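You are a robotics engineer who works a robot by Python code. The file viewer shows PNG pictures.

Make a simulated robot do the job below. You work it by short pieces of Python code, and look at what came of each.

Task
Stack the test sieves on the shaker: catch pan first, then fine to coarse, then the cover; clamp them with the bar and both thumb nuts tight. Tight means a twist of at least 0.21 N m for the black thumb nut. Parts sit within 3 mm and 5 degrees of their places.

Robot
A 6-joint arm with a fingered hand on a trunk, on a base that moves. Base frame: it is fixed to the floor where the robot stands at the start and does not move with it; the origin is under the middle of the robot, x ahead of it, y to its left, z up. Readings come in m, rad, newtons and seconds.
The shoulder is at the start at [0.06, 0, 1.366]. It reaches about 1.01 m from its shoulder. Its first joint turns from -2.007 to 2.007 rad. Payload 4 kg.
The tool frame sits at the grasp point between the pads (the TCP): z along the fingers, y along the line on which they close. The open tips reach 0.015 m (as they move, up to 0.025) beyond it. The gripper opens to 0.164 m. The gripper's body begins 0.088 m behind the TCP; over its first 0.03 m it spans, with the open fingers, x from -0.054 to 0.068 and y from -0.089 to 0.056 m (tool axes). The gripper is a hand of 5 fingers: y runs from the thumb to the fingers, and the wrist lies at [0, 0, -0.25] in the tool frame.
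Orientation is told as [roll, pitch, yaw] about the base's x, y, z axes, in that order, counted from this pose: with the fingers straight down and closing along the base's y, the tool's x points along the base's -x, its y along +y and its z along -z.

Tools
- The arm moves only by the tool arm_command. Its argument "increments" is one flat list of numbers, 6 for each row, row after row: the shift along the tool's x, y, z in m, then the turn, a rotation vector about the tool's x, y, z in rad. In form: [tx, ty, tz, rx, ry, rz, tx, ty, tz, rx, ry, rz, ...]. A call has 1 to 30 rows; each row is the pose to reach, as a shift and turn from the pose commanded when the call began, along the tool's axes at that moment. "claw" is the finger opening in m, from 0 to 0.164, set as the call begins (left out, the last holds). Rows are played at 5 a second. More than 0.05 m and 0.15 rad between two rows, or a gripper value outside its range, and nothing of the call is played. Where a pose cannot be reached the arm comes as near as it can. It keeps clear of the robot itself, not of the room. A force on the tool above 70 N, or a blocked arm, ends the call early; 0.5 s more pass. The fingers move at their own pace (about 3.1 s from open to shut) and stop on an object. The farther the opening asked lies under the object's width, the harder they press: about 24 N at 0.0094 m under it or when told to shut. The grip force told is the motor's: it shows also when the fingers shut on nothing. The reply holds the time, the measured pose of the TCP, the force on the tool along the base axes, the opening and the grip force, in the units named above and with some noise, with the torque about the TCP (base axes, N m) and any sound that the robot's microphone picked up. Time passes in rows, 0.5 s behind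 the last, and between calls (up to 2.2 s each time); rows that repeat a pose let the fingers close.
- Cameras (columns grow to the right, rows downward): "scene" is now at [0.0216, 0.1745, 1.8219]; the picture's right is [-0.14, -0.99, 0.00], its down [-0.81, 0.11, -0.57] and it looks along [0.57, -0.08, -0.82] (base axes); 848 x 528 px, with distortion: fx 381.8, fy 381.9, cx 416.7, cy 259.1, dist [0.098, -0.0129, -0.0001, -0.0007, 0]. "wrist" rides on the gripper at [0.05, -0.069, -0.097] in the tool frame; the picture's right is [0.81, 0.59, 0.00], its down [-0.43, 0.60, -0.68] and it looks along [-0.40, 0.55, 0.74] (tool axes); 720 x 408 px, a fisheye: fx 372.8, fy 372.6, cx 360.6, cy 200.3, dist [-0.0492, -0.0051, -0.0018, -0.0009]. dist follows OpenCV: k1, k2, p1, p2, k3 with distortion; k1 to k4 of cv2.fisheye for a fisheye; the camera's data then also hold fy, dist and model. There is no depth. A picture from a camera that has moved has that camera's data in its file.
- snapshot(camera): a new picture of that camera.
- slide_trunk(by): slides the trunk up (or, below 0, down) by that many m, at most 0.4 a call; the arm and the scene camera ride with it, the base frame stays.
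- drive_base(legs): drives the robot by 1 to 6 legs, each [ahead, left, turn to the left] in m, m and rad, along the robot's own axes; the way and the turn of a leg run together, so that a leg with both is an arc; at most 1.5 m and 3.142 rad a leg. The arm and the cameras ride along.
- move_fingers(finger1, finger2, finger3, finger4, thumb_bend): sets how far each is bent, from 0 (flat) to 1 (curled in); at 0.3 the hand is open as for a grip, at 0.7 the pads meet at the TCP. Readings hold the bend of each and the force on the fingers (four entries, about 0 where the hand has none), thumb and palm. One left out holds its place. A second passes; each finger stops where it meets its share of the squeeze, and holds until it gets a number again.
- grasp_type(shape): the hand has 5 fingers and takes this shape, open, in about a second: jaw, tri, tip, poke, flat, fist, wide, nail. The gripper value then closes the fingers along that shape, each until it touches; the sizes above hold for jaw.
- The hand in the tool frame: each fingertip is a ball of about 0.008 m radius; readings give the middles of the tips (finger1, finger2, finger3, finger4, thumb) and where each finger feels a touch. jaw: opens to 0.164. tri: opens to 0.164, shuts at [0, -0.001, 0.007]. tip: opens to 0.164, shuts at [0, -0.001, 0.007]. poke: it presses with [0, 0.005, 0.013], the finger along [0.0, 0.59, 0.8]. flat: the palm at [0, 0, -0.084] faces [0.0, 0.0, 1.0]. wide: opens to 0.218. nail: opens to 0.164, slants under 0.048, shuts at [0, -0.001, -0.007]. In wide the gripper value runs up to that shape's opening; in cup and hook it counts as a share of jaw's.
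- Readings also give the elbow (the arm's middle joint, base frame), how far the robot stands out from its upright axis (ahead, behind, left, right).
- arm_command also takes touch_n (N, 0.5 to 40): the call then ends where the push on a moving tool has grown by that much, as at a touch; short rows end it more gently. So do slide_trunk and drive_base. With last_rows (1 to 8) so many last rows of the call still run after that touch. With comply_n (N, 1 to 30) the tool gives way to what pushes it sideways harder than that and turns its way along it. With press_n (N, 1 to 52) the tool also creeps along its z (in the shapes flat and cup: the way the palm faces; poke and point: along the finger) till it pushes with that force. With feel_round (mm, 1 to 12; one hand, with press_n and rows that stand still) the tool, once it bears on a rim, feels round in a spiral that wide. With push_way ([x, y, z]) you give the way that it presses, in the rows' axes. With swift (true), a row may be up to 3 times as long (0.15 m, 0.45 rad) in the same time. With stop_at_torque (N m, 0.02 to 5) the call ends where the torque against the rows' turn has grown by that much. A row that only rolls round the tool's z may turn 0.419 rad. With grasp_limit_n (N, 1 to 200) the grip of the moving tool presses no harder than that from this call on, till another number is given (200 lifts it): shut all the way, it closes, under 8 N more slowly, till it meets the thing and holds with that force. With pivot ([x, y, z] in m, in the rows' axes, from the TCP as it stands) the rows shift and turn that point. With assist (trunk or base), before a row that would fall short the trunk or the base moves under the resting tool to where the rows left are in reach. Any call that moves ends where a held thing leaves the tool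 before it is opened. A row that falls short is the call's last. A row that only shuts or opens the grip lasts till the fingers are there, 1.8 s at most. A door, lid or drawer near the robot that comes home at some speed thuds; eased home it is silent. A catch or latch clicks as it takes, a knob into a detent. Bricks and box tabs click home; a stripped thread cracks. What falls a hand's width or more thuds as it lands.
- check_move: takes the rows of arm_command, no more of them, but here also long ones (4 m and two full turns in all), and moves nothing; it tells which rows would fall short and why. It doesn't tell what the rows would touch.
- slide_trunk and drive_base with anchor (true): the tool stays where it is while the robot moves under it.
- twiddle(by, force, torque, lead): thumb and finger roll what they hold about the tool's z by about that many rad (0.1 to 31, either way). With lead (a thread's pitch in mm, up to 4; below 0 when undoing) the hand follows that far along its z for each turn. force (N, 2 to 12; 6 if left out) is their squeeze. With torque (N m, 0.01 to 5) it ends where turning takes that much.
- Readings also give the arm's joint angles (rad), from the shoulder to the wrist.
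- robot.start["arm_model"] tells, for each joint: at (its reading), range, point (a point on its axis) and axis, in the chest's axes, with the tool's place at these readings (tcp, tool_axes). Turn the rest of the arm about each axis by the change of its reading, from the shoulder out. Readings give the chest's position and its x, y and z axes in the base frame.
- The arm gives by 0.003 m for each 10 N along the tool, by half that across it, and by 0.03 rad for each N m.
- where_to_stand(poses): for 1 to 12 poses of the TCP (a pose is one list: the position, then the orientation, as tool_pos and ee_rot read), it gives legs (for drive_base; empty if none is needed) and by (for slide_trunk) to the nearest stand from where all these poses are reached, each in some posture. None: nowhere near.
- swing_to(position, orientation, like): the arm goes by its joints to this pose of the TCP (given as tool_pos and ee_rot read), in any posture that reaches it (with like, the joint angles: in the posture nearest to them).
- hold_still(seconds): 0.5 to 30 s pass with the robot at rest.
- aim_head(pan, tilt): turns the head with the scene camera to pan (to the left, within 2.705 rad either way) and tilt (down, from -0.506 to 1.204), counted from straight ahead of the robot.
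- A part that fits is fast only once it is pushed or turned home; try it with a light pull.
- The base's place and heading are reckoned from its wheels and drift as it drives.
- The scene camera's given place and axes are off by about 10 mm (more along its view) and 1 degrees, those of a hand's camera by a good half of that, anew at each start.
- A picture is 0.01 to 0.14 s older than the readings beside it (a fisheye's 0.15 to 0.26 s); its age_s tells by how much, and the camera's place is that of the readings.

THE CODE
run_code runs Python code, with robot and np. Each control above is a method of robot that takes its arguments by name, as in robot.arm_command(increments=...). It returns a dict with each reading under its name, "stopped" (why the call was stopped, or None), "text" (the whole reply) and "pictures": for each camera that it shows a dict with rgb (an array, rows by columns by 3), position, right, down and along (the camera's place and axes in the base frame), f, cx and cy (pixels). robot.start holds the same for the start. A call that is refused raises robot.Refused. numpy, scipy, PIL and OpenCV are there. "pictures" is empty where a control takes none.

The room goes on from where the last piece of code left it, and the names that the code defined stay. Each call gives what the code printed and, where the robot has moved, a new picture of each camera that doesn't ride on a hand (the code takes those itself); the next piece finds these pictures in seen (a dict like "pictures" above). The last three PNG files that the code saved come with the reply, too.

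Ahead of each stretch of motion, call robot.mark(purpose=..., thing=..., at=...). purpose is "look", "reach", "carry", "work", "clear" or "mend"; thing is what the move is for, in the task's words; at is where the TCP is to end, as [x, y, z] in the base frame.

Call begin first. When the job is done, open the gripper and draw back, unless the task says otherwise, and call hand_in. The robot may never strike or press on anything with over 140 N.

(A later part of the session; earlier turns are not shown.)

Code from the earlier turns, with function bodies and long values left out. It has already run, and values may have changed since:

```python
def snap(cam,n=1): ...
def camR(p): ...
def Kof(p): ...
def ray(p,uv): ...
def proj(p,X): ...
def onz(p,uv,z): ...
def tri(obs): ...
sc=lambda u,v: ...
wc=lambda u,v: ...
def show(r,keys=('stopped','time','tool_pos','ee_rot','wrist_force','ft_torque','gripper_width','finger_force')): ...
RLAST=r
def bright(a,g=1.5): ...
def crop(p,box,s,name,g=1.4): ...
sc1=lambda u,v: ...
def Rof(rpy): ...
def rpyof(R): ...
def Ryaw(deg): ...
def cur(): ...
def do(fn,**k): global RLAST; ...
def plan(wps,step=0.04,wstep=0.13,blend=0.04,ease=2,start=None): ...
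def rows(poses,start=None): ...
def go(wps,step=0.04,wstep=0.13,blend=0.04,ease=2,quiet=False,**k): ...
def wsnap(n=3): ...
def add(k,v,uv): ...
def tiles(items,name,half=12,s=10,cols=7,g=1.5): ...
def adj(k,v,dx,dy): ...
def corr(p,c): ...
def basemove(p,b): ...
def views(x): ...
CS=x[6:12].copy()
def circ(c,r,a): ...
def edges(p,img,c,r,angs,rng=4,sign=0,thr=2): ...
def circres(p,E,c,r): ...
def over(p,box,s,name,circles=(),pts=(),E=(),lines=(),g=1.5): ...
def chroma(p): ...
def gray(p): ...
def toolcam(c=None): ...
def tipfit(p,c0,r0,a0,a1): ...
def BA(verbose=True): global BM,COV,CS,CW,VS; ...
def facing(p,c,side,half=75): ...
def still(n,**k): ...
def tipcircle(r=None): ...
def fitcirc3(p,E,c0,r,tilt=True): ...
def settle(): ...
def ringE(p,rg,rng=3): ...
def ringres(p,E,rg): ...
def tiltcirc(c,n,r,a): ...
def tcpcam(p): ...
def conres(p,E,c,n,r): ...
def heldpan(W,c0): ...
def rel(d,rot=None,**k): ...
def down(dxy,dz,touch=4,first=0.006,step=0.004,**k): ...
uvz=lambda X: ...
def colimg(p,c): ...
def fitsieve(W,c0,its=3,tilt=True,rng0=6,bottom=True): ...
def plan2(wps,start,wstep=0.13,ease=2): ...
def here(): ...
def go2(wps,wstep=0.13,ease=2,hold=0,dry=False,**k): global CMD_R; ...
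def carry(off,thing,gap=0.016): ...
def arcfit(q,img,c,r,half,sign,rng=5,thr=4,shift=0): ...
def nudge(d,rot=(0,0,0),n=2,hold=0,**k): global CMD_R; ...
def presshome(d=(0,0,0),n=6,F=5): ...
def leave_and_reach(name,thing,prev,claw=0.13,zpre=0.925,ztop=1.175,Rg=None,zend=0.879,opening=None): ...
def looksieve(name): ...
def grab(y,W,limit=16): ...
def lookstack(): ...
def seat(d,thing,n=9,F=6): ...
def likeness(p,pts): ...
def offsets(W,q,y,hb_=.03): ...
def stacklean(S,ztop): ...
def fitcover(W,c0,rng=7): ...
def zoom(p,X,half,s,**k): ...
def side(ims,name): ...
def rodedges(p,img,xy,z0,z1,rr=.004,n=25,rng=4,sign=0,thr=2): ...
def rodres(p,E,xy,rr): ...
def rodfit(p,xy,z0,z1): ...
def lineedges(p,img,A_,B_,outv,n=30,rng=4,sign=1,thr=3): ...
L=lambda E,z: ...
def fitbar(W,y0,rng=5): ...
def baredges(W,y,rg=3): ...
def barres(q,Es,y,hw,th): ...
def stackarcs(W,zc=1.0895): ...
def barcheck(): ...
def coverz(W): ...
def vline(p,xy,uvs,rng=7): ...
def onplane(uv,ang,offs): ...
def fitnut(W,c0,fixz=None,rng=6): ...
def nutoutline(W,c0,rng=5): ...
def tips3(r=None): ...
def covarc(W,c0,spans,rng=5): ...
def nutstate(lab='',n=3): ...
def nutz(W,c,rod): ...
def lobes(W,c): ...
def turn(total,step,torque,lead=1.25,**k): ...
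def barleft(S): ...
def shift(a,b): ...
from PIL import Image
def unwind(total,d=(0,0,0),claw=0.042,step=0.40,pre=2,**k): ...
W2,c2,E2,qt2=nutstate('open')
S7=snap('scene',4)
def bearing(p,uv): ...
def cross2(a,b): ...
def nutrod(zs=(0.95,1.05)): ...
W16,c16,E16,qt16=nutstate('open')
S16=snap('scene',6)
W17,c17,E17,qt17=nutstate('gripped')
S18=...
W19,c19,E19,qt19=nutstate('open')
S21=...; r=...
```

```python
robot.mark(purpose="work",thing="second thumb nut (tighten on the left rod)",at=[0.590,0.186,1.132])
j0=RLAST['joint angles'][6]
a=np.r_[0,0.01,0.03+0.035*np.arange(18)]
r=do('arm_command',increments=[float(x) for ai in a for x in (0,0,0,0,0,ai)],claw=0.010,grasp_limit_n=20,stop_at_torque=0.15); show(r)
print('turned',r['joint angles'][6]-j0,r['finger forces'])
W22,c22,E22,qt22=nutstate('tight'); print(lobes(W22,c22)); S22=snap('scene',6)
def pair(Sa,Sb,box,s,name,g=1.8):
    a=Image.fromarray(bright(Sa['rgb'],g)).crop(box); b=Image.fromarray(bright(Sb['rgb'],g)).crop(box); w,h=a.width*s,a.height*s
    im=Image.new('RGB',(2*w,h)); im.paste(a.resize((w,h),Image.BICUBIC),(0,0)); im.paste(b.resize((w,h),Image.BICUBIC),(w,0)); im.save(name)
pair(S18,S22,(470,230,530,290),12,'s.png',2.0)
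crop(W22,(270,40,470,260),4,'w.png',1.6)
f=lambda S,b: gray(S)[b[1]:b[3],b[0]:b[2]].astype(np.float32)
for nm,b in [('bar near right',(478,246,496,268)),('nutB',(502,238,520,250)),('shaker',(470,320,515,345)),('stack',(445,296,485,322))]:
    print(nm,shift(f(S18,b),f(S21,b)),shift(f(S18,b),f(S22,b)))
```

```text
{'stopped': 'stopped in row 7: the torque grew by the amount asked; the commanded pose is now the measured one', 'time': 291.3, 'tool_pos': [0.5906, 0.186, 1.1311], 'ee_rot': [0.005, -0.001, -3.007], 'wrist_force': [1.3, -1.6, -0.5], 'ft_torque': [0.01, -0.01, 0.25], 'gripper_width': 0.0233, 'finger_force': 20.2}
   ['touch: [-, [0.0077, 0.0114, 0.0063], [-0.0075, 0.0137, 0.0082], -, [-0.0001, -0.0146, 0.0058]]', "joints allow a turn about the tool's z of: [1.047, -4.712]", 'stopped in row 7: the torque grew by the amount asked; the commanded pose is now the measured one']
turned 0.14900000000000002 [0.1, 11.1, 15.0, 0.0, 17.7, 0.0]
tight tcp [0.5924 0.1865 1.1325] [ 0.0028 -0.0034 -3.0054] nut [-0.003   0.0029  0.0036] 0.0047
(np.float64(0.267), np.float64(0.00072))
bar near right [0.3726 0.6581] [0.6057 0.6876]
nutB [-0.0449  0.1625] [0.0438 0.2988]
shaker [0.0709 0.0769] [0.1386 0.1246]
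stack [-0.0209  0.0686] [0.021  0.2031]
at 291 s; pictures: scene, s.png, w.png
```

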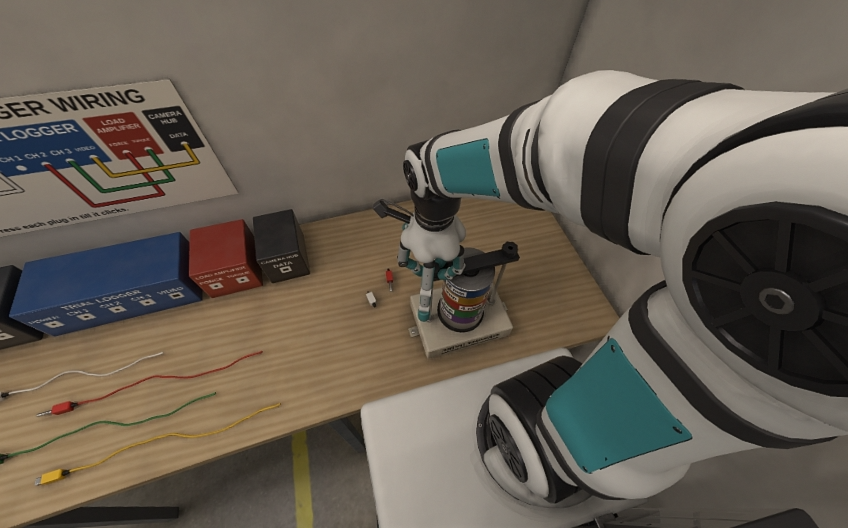

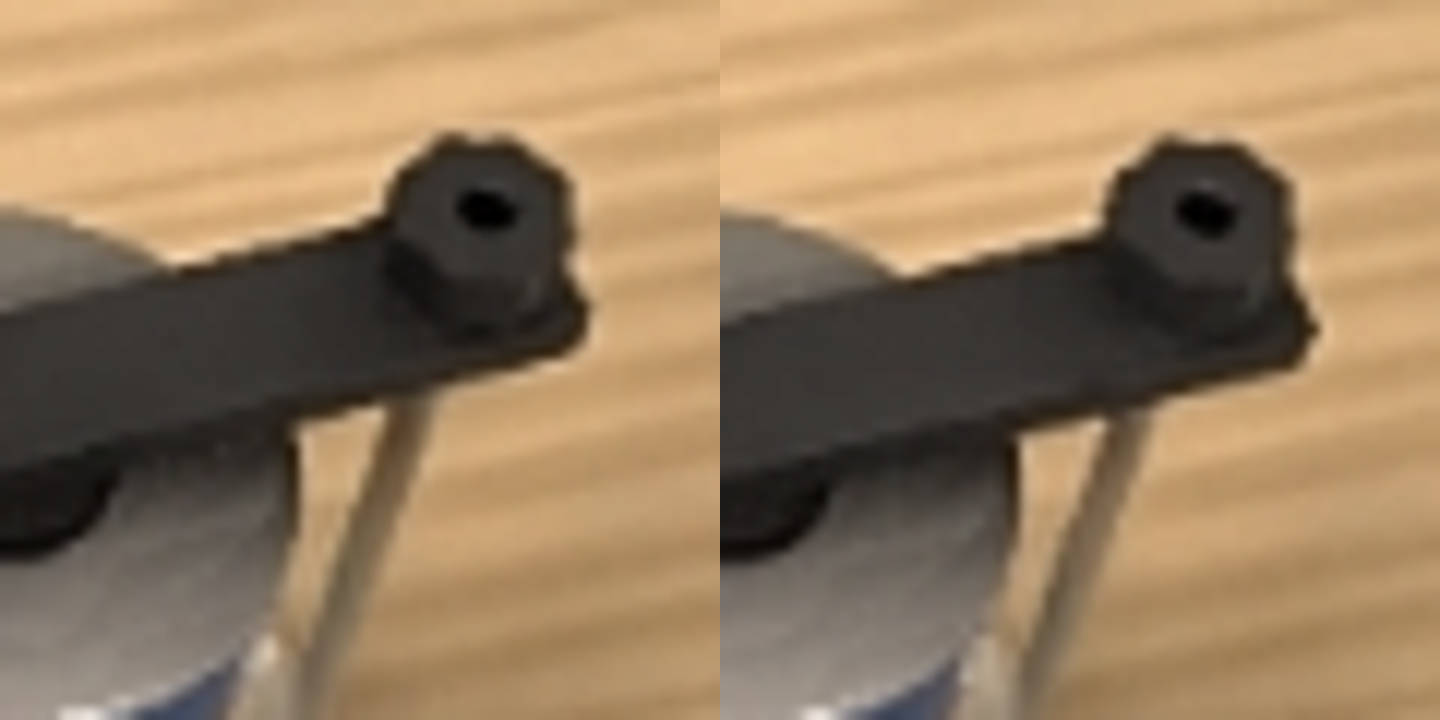

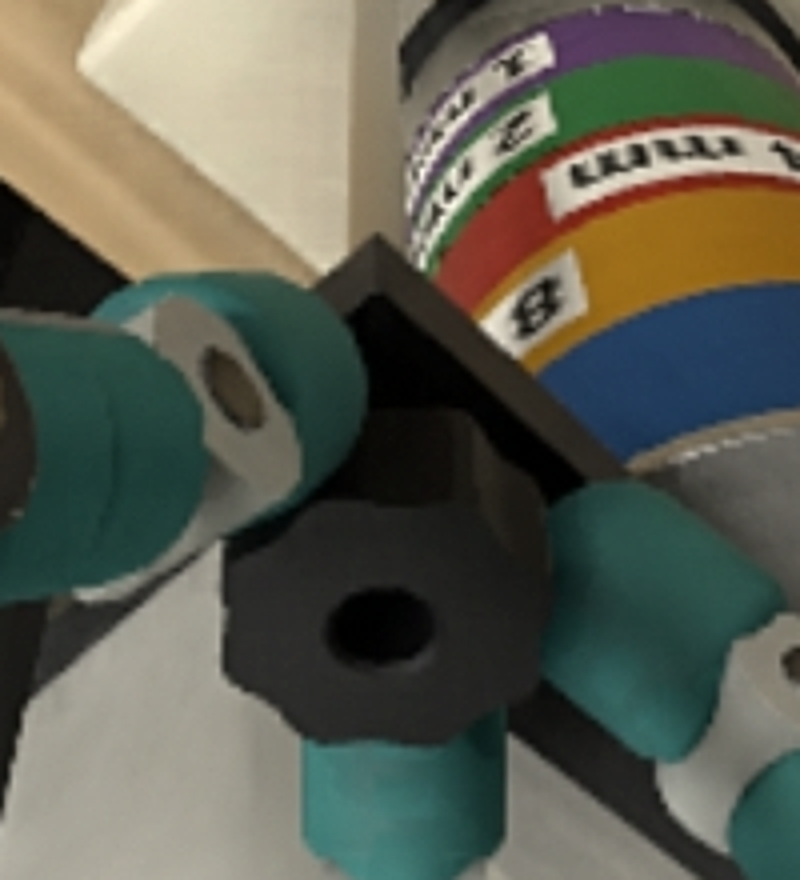

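```python
j0=RLAST['joint angles'][6]
a=0.025*np.arange(1,17)
r=do('arm_command',increments=[float(x) for ai in a for x in (0,0,0,0,0,ai)],stop_at_torque=0.09); show(r)
print('turned',r['joint angles'][6]-j0,r['finger forces'])
W23,c23,E23,qt23=nutstate('tight'); print(lobes(W23,c23)); S23=snap('scene',6)
for nm,b in [('bar near right',(478,246,496,268)),('nutB',(502,238,520,250)),('shaker',(470,320,515,345)),('stack',(445,296,485,322))]:
    print(nm,shift(f(S18,b),f(S23,b)))
pair(W22,W23,(290,80,450,250),4,'w.png',1.8)
```

```text
{'stopped': 'stopped in row 6: the torque grew by the amount asked; the commanded pose is now the measured one', 'time': 293.6, 'tool_pos': [0.5904, 0.1845, 1.1321], 'ee_rot': [0.008, -0.002, -3.122], 'wrist_force': [1.1, -0.4, -0.1], 'ft_torque': [0.01, 0.0, 0.38], 'gripper_width': 0.024, 'finger_force': 20.1}
   ['touch: [-, [0.0075, 0.011, 0.0062], [-0.0084, 0.0133, 0.0067], -, [0.0001, -0.0141, 0.0067]]', "joints allow a turn about the tool's z of: [1.047, -4.887]", 'stopped in row 6: the torque grew by the amount asked; the commanded pose is now the measured one']
turned 0.12400000000000011 [0.1, 11.2, 15.8, 0.0, 18.8, 0.0]
tight tcp [0.5922 0.1856 1.1325] [ 0.0077 -0.0027 -3.1219] nut [-0.0032  0.003   0.0036] 0.0046
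(np.float64(0.242), np.float64(0.00053))
bar near right [0.4438 0.6377]
nutB [-0.0441  0.1512]
shaker [0.0338 0.0357]
stack [-0.022   0.0584]
at 294 s; pictures: scene, w.png
```

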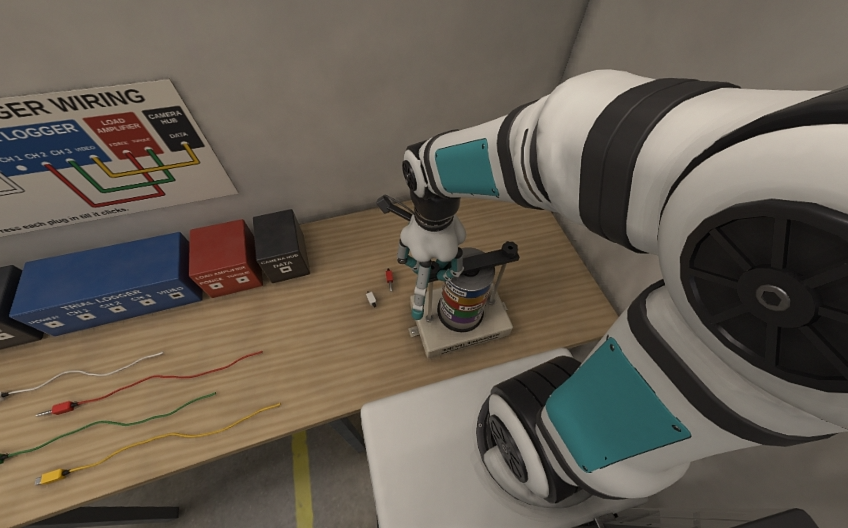

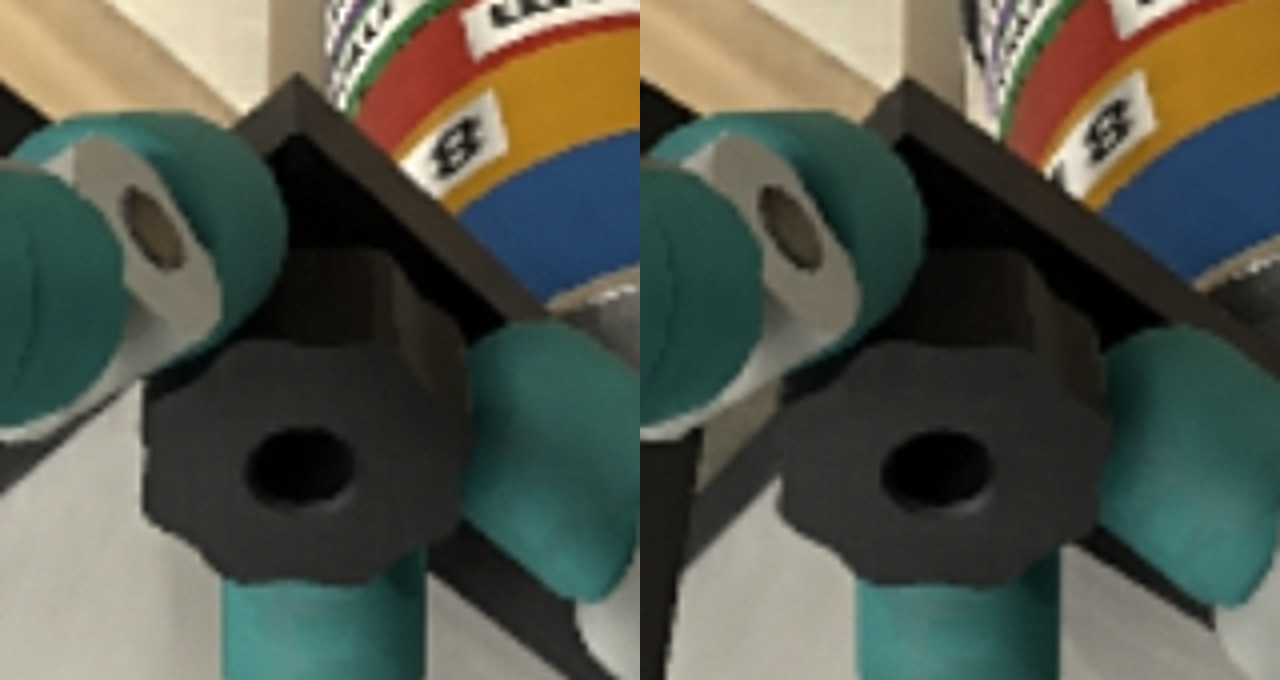

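```python
CMD_R=None
t,R=here(); Rb=Ryaw(-176)
pL=np.array([0.5905,0.1855,1.1325]); pB=pL+0.158*np.array([np.cos(np.radians(285.7)),np.sin(np.radians(285.7)),0])+[0,0,0.0005]
sq=corr(S23,CS); print('scene check',onz(sq,np.array([510.4,247.2]),1.1335),pB)
robot.mark(purpose="reach",thing="first thumb nut (check that it is still tight)",at=[float(x) for x in pB])
ps=[(t,R),(t,R)]+plan2([(t+[0,0,0.036],R,0.015,0.012),(pB+[0,0,0.036],Rb,0.035,0.012),(pB,Rb,0.011,0)],(t,R),0.14,2); ps+=[ps[-1]]
print(len(ps),robot.check_move(increments=rows(ps,(t,R)))['text'].split('\n')[0]); print(np.round([p for p,_ in ps],3))
r=do('arm_command',increments=rows(ps,(t,R)),claw=0.047); show(r)
W24,c24,E24,qt24=nutstate('at B'); print(lobes(W24,c24)); S24=snap('scene',6)
crop(W24,(250,40,490,280),4,'w.png',1.6); crop(S24,(402,216,552,326),7,'s.png',1.6)
```

```text
scene check [0.6334 0.0347 1.1335] [0.6333 0.0334 1.133 ]
15 every row is in reach
[[0.592 0.186 1.132]
 [0.592 0.186 1.132]
 [0.592 0.186 1.138]
 [0.592 0.186 1.15 ]
 [0.592 0.185 1.165]
 [0.599 0.161 1.169]
 [0.608 0.128 1.169]
 [0.617 0.095 1.169]
 [0.625 0.062 1.169]
 [0.631 0.04  1.165]
 [0.633 0.033 1.157]
 [0.633 0.033 1.146]
 [0.633 0.033 1.137]
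 [0.633 0.033 1.133]
 [0.633 0.033 1.133]]
{'stopped': None, 'time': 298.0, 'tool_pos': [0.6298, 0.0338, 1.1319], 'ee_rot': [0.004, -0.001, -3.083], 'wrist_force': [-0.1, -0.5, 0.2], 'ft_torque': [-0.02, -0.02, -0.01], 'gripper_width': 0.0459, 'finger_force': 0.1}
   ["joints allow a turn about the tool's z of: [1.571, -4.363]"]
at B tcp [0.6311 0.0331 1.1313] [ 0.0022 -0.0011 -3.0838] nut [-0.0004 -0.0005  0.0036] 0.0046
(np.float64(-0.271), np.float64(0.00079))
at 298 s; pictures: scene, w.png, s.png
```

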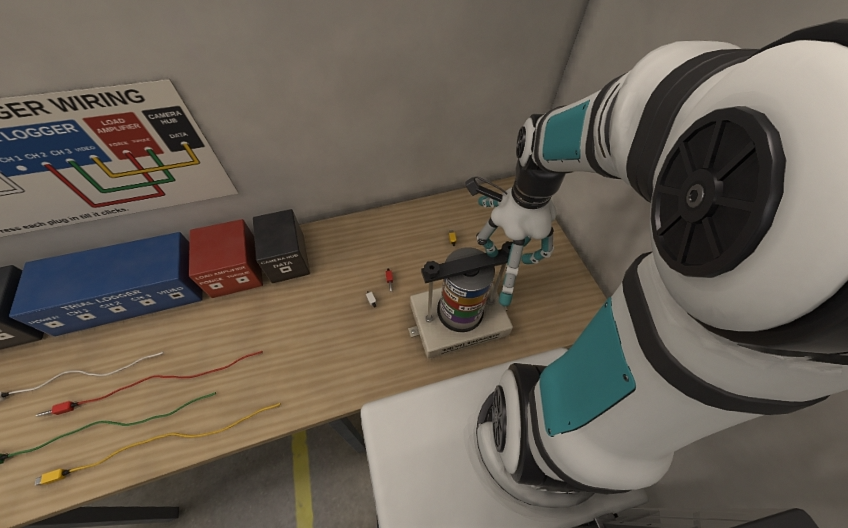

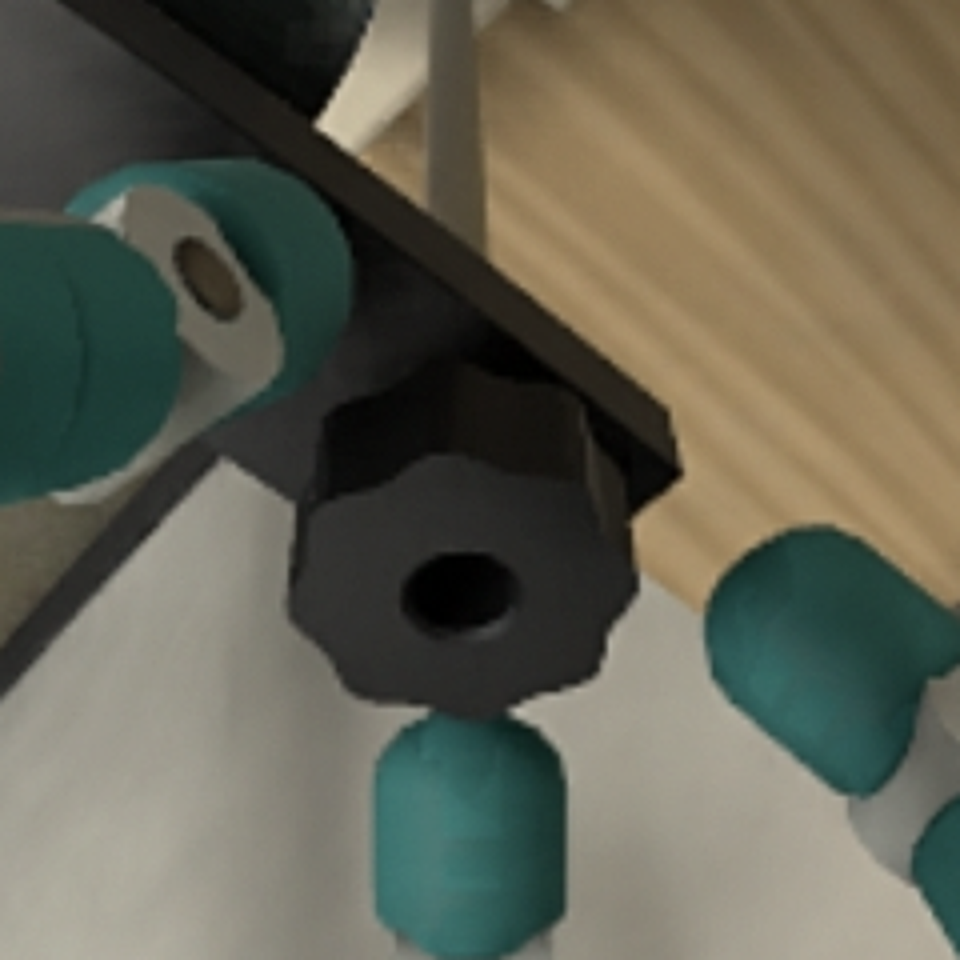

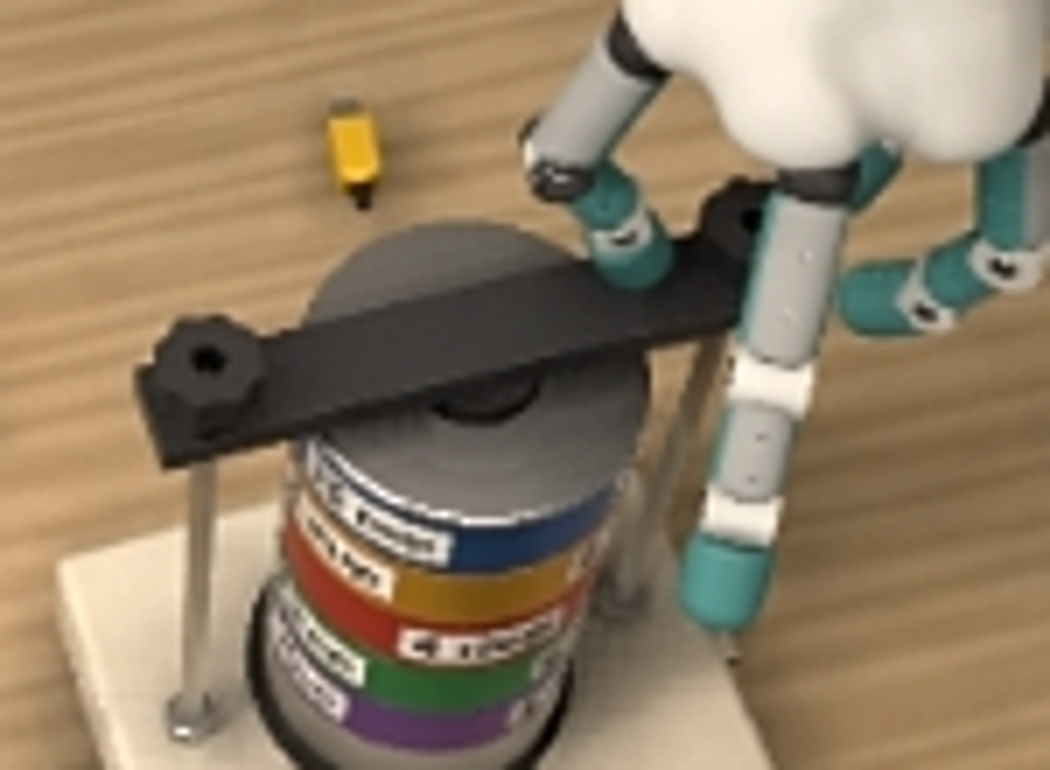

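```python
robot.mark(purpose="work",thing="first thumb nut (check twist)",at=[0.630,0.035,1.132])
dd=[-0.0005,-0.002,0]
r=do('arm_command',increments=([x*0.6 for x in dd]+[0,0,0])+(dd+[0,0,0])*3,claw=0.010,grasp_limit_n=20); show(r); print(r['finger forces'])
if r['finger_force']<15:
    r=still(1); show(r); print(r['finger forces'])
W25,c25,E25,qt25=nutstate('gripped'); l0=lobes(W25,c25); print(l0)
tz0=r['ft_torque'][2]
if r['finger_force']>15 and np.hypot(*r['wrist_force'][:2])<8:
    j0=r['joint angles'][6]; a=0.03*np.arange(1,25)
    r=do('arm_command',increments=[float(x) for ai in a for x in (0,0,0,0,0,ai)],stop_at_torque=float(np.clip(0.30-tz0,0.2,0.36))); show(r)
    print('turned',r['joint angles'][6]-j0,r['finger forces'])
    W26,c26,E26,qt26=nutstate('tight'); print(lobes(W26,c26))
    pair(W25,W26,(290,80,450,250),4,'w.png',1.8)
```

```text
{'stopped': None, 'time': 300.0, 'tool_pos': [0.6293, 0.0341, 1.1306], 'ee_rot': [0.004, -0.001, -3.083], 'wrist_force': [0.4, 1.0, -2.1], 'ft_torque': [0.03, 0.01, -0.02], 'gripper_width': 0.0276, 'finger_force': 19.3}
   ['mean force: [-0.2, 1.14, -0.12]', 'touch: [-, [0.0084, 0.0122, 0.0052], [-0.0071, 0.012, 0.0045], -, [-0.0009, -0.0138, 0.0056]]', "joints allow a turn about the tool's z of: [1.571, -4.363]"]
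[0.0, 6.4, 4.9, 0.0, 10.5, 0.1]
gripped tcp [0.6311 0.0351 1.1336] [ 0.0014 -0.0017 -3.0856] nut [-0.0004  0.0035  0.0036] 0.0047
(np.float64(-0.271), np.float64(0.00079))
{'stopped': None, 'time': 305.2, 'tool_pos': [0.6302, 0.0355, 1.1321], 'ee_rot': [0.0, 0.0, 2.481], 'wrist_force': [0.0, 3.7, -0.8], 'ft_torque': [0.02, -0.02, 0.02], 'gripper_width': 0.0261, 'finger_force': 20.1}
   ['touch: [-, [0.008, 0.0122, 0.0063], [-0.007, 0.0118, 0.0063], -, [0.0002, -0.0138, 0.0064]]', "joints allow a turn about the tool's z of: [0.873, -5.061]"]
turned 0.714 [0.1, 9.6, 8.6, 0.0, 16.6, 0.0]
tight tcp [0.6308 0.0371 1.1333] [-0.0001 -0.0014  2.4818] nut [-0.0008  0.0034  0.0036] 0.005
(np.float64(-0.324), np.float64(0.00072))
at 305 s; pictures: scene, w.png
```

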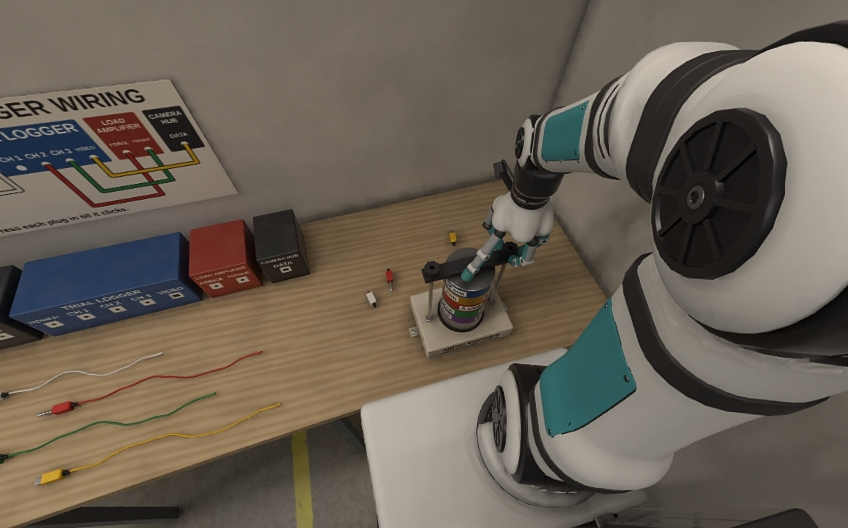

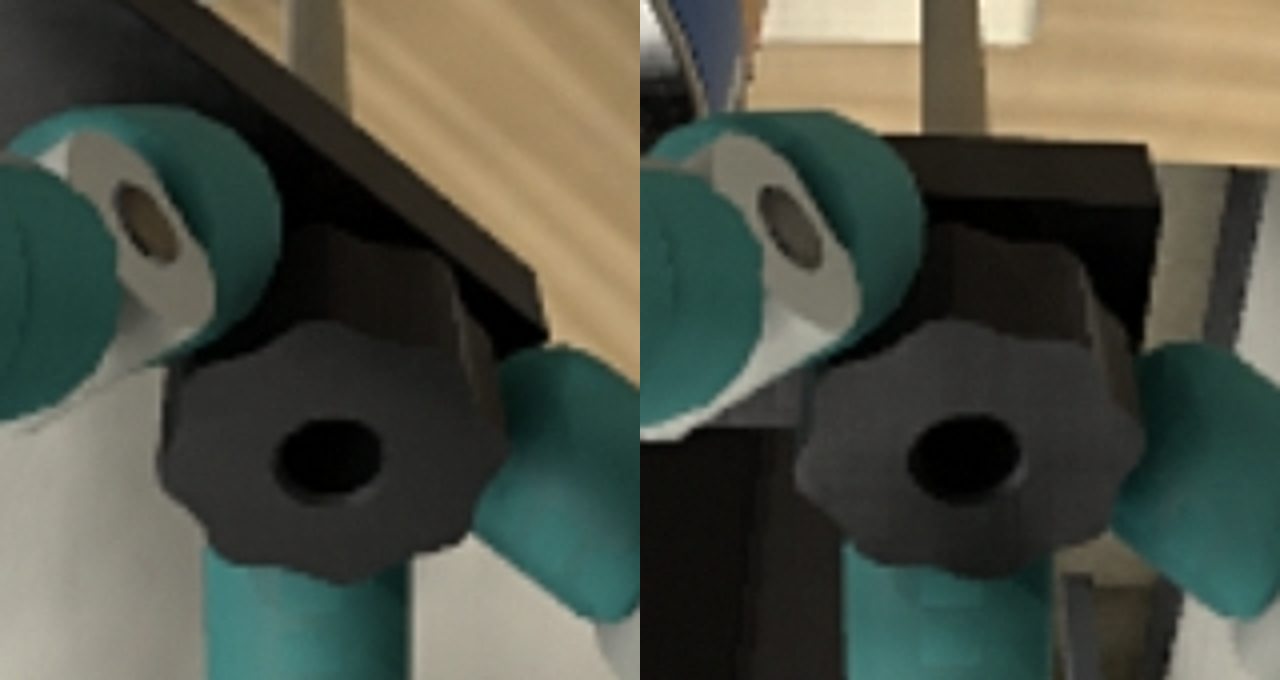

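```python
print(RLAST['text'])
robot.mark(purpose="work",thing="first thumb nut (tighten again after the second)",at=[0.630,0.036,1.132])
j0=RLAST['joint angles'][6]; S26=snap('scene',6)
a=np.r_[0.04,0.1+0.07*np.arange(11),0.84]
r=do('arm_command',increments=[float(x) for ai in a for x in (0,0,0,0,0,ai)],stop_at_torque=0.2); show(r)
print('turned',r['joint angles'][6]-j0,r['finger forces'])
W27,c27,E27,qt27=nutstate('turned'); print(lobes(W27,c27)); S27=snap('scene',6)
pair(W26,W27,(290,80,450,250),4,'w.png',1.8)
pair(S26,S27,(410,230,530,340),6,'s.png',1.8)
for nm,b in [('nutA',(422,258,442,274)),('bar left',(420,272,445,286)),('shaker',(420,325,460,355))]:
    print(nm,shift(f(S24,b),f(S26,b)),shift(f(S24,b),f(S27,b)))
```

```text
time: 305.2
tool_pos: [0.6302, 0.0355, 1.1321]
ee_rot: [0.0, 0.0, 2.481]
wrist_force: [0.0, 3.7, -0.8]
ft_torque: [0.02, -0.02, 0.02]
gripper_width: 0.0261
finger_force: 20.1
shape: tip
bend: [0.28, 0.65, 0.65, 0.17, 0.64]
finger forces: [0.1, 9.6, 8.6, 0.0, 16.6, 0.0]
fingertips: [[0.0898, -0.029, 0.0056], [0.0119, 0.0161, 0.0056], [-0.0105, 0.0156, 0.0072], [-0.1002, -0.0313, 0.0002], [-0.0003, -0.0193, 0.0055]]
touch: [-, [0.008, 0.0122, 0.0063], [-0.007, 0.0118, 0.0063], -, [0.0002, -0.0138, 0.0064]]
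joint angles: [0.347, -0.084, 0.0, 2.409, 0.002, 0.817, 2.142]
elbow: [0.3097, 0.058, 1.6303]
joints allow a turn about the tool's z of: [0.873, -5.061]
trunk travel left (down, up): [-0.804, 0.186]
robot x, y, heading: [0.237, 0.0454, 0.259]
stands out: [0.49, 0.346, 0.308, 0.308]
chest position: [0.2432, 0.0499, 1.275]
chest axes: [[0.9667, 0.2561, -0.0009], [-0.2561, 0.9667, -0.001], [0.0007, 0.0012, 1.0]]
head pan, tilt: [-0.278, 1.002]
{'stopped': None, 'time': 308.0, 'tool_pos': [0.6317, 0.0364, 1.132], 'ee_rot': [-0.006, -0.002, 1.645], 'wrist_force': [2.3, 4.6, -2.8], 'ft_torque': [0.09, -0.04, 0.02], 'gripper_width': 0.0265, 'finger_force': 20.1}
   ['touch: [-, [0.0079, 0.0112, 0.0063], [-0.0071, 0.0111, 0.0067], -, [-0.0004, -0.0147, 0.0055]]', "joints allow a turn about the tool's z of: [0.0, -5.934]"]
turned 0.8290000000000002 [0.0, 10.2, 9.3, 0.1, 16.2, 0.1]
turned tcp [0.6321 0.0357 1.1313] [-0.0075 -0.0015  1.6466] nut [-0.0008  0.0032  0.0036] 0.0051
(np.float64(-0.301), np.float64(0.00079))
nutA [0.3956 0.1887] [0.5778 0.3129]
bar left [0.401  0.1367] [0.612  0.2277]
shaker [0.2375 0.1284] [0.356  0.2392]
at 308 s; pictures: scene, w.png, s.png
```

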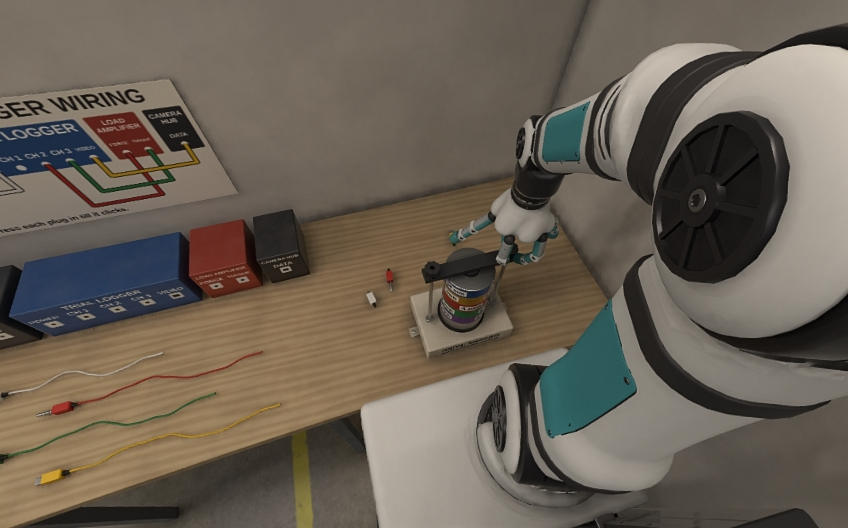

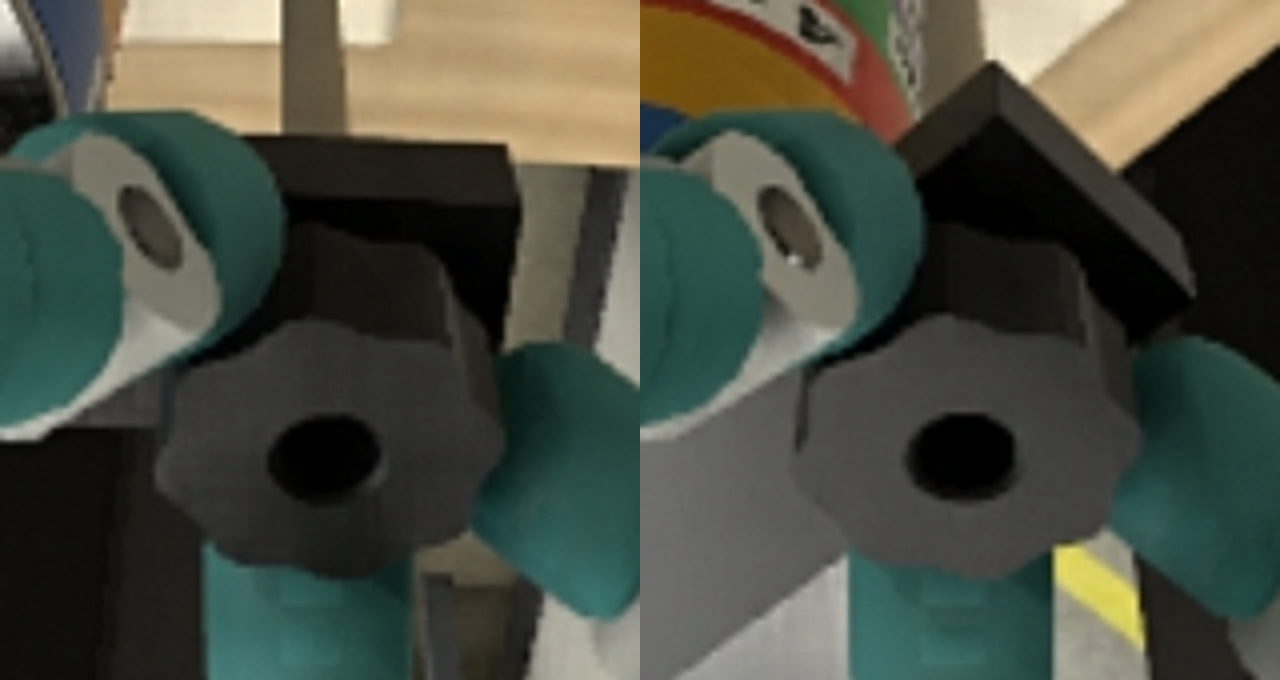

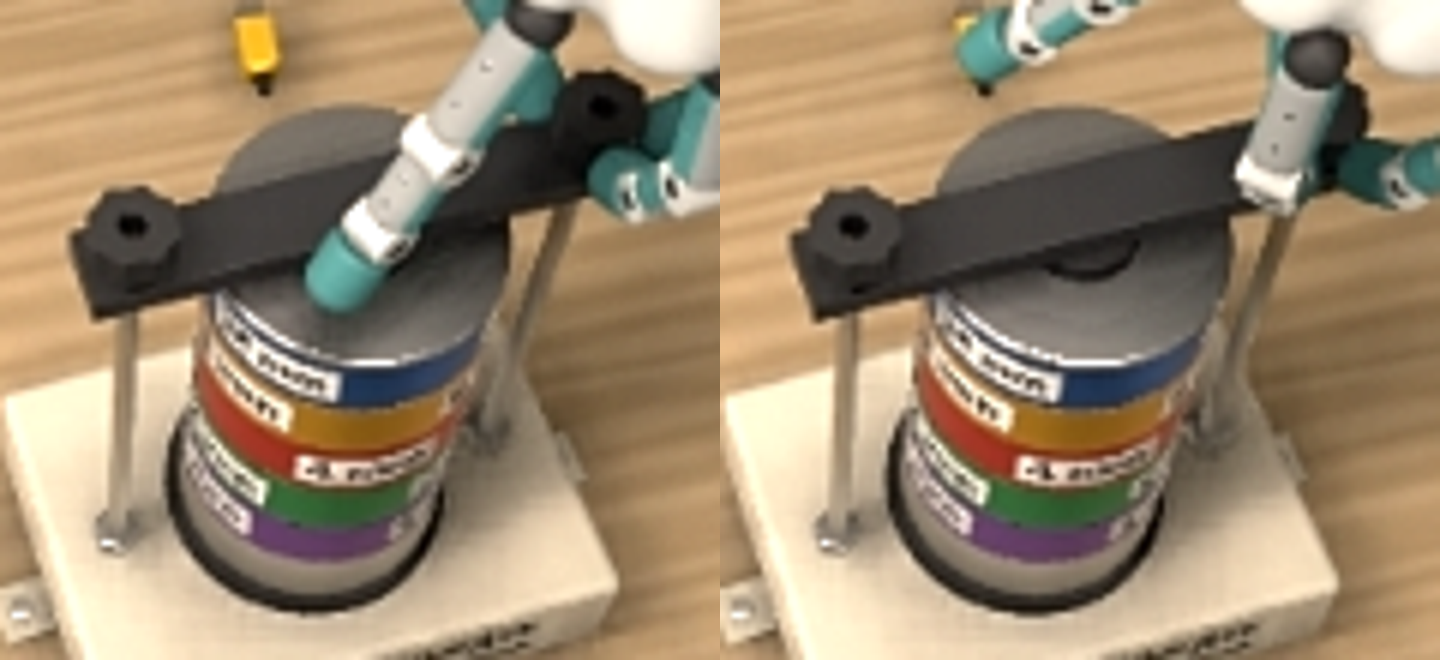

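```python
robot.mark(purpose="reach",thing="first thumb nut (wind the wrist back for a new grip)",at=[0.631,0.036,1.132])
r=unwind(5.7,(0.0006,0.0012,-0.0003),claw=0.043); print(r['joint angles'])
W28,c28,E28,qt28=nutstate('open'); print(lobes(W28,c28)); S28=snap('scene',8)
pair(W2,W28,(270,40,480,270),3,'w.png',2.2)
pair(S7,S28,(410,230,530,340),6,'s.png',2.0)
```

```text
{'stopped': None, 'time': 314.5, 'tool_pos': [0.6299, 0.0345, 1.1322], 'ee_rot': [-0.001, -0.002, 1.056], 'wrist_force': [0.1, 0.4, -0.7], 'ft_torque': [-0.01, 0.03, 0.01], 'gripper_width': 0.0424, 'finger_force': 0.0}
   ["joints allow a turn about the tool's z of: [5.585, -0.175]"]
[0.346, -0.086, 0.0, 2.41, 0.002, 0.817, -2.714]
open tcp [0.6301 0.0345 1.1327] [-0.0017  0.      1.0573] nut [-0.0013  0.0016  0.0036] 0.0051
(np.float64(-0.116), np.float64(0.00076))
at 314 s; pictures: scene, w.png, s.png
```

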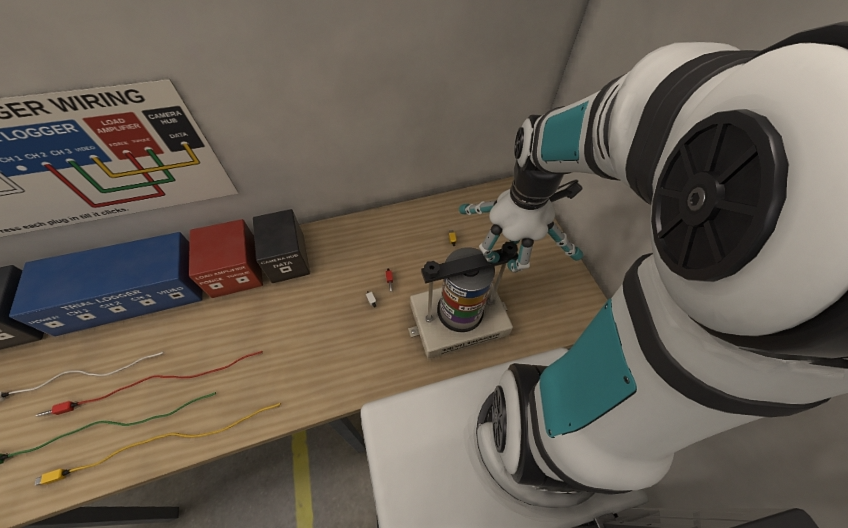

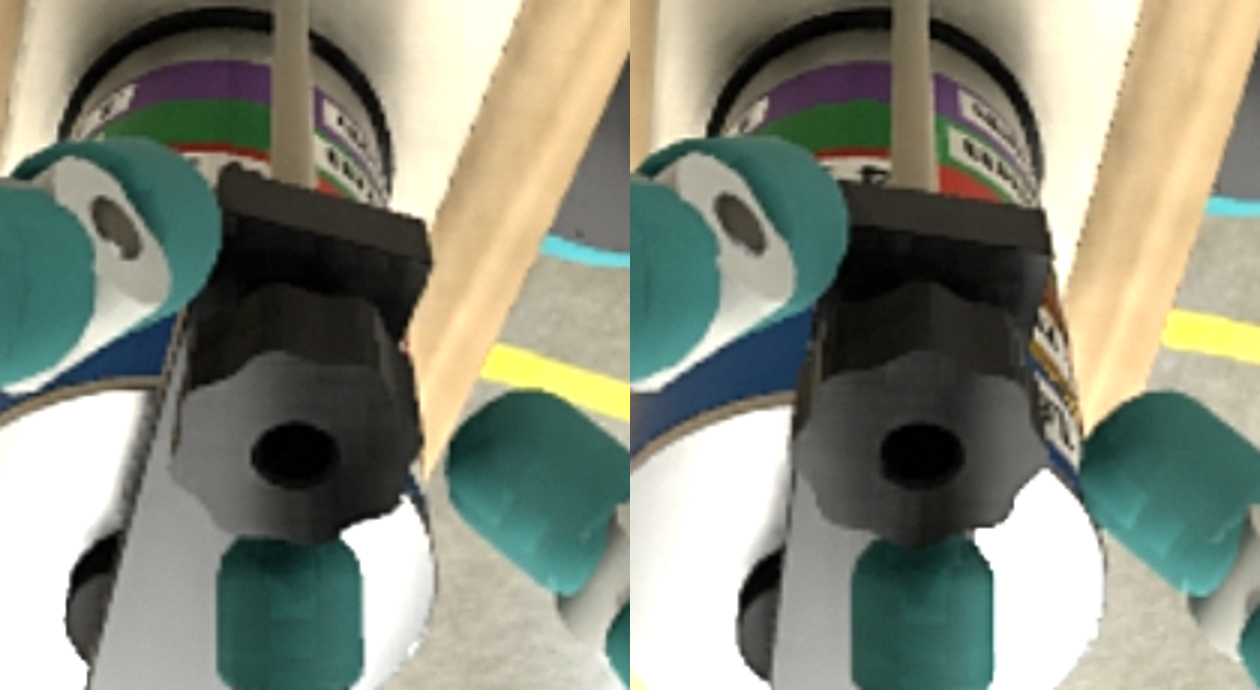

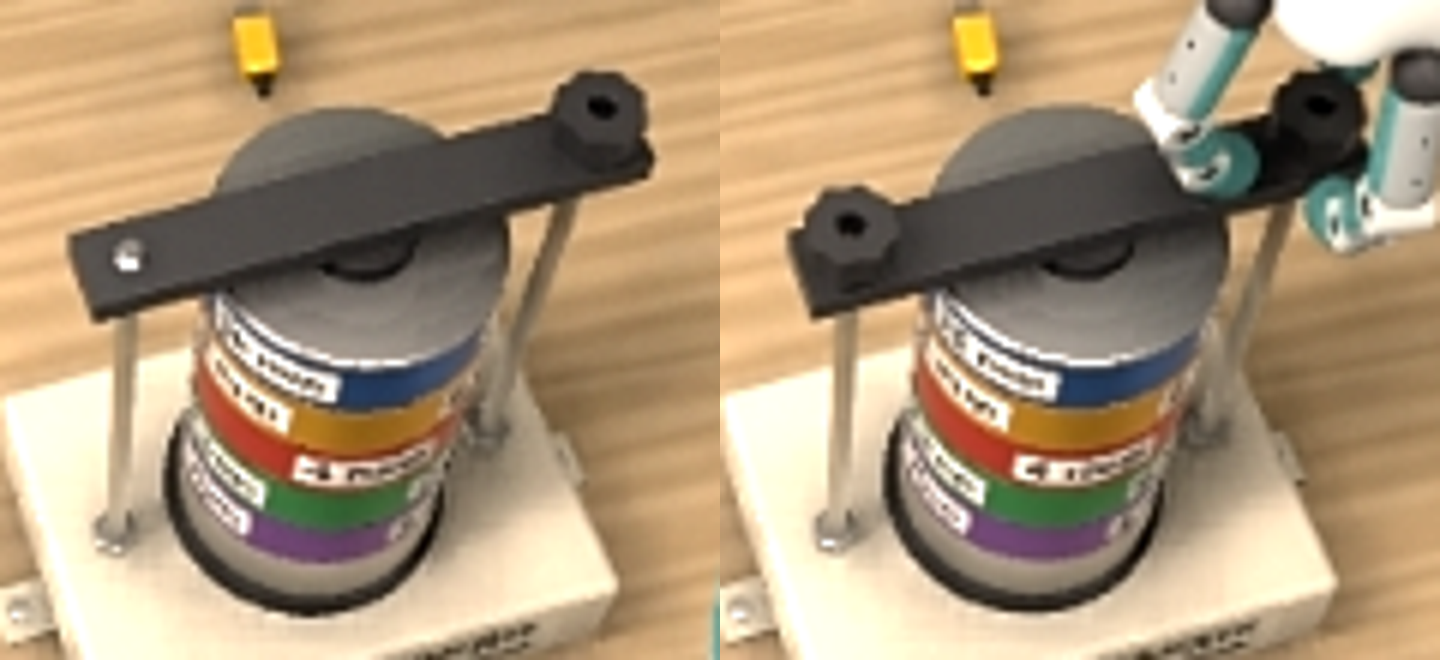

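```python
robot.mark(purpose="work",thing="first thumb nut (run it down to the bar)",at=[0.630,0.035,1.131])
dd=[-0.0003,-0.0008,0.0006]
r=do('arm_command',increments=([x*0.6 for x in dd]+[0,0,0])+(dd+[0,0,0])*2,claw=0.012,grasp_limit_n=10); show(r); print(r['finger forces'])
if r['finger_force']<6:
    r=still(1); show(r); print(r['finger forces'])
W29,c29,E29,qt29=nutstate('gripped'); print(lobes(W29,c29))
if r['finger_force']>6:
    r=turn(5.55,0.22,0.12,lead=1.2)
    W30,c30,E30,qt30=nutstate('turned'); print(lobes(W30,c30)); S30=snap('scene',8)
    pair(W29,W30,(270,40,480,270),3,'w.png',2.0)
    pair(S28,S30,(410,230,530,340),6,'s.png',2.0)
    for nm,b in [('nutA',(422,258,442,274)),('bar left',(420,272,445,286)),('shaker',(420,325,460,355))]:
        print(nm,shift(f(S28,b),f(S30,b)))
```

```text
{'stopped': None, 'time': 316.4, 'tool_pos': [0.6324, 0.034, 1.1305], 'ee_rot': [-0.004, -0.002, 1.054], 'wrist_force': [1.5, -2.2, 1.2], 'ft_torque': [0.0, -0.08, -0.03], 'gripper_width': 0.0228, 'finger_force': 9.8}
   ['touch: [-, [0.0081, 0.0098, 0.0056], [-0.0092, 0.0109, 0.0073], -, [-0.0004, -0.0153, 0.0096]]', "joints allow a turn about the tool's z of: [5.585, -0.175]"]
[0.1, 5.0, 6.2, 0.0, 13.3, 0.1]
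gripped tcp [0.6325 0.034  1.1315] [-0.0045 -0.0003  1.055 ] nut [-0.0019  0.0036  0.0036] 0.005
(np.float64(-0.119), np.float64(0.00073))
{'stopped': 'stopped in row 17: the torque grew by the amount asked; the commanded pose is now the measured one', 'time': 320.2, 'tool_pos': [0.6298, 0.034, 1.1312], 'ee_rot': [0.0, -0.005, -2.091], 'wrist_force': [-0.6, -3.3, 1.0], 'ft_torque': [-0.04, -0.04, -0.02], 'gripper_width': 0.0223, 'finger_force': 10.5}
   ['touch: [-, [0.0102, 0.0126, 0.007], [-0.0089, 0.0104, 0.0051], -, [0.0013, -0.0131, 0.0066]]', "joints allow a turn about the tool's z of: [2.443, -3.316]", 'stopped in row 17: the torque grew by the amount asked; the commanded pose is now the measured one']
turned 3.148 [0.1, 7.4, 6.6, 0.1, 9.4, 0.0]
turned tcp [0.6284 0.0351 1.131 ] [-0.0026 -0.0041 -2.0932] nut [0.0024 0.0043 0.0036] 0.0046
(np.float64(-0.153), np.float64(0.00068))
nutA [-0.227   0.0859]
bar left [-0.2309 -0.0197]
shaker [-0.0443 -0.0139]
at 320 s; pictures: scene, w.png, s.png
```

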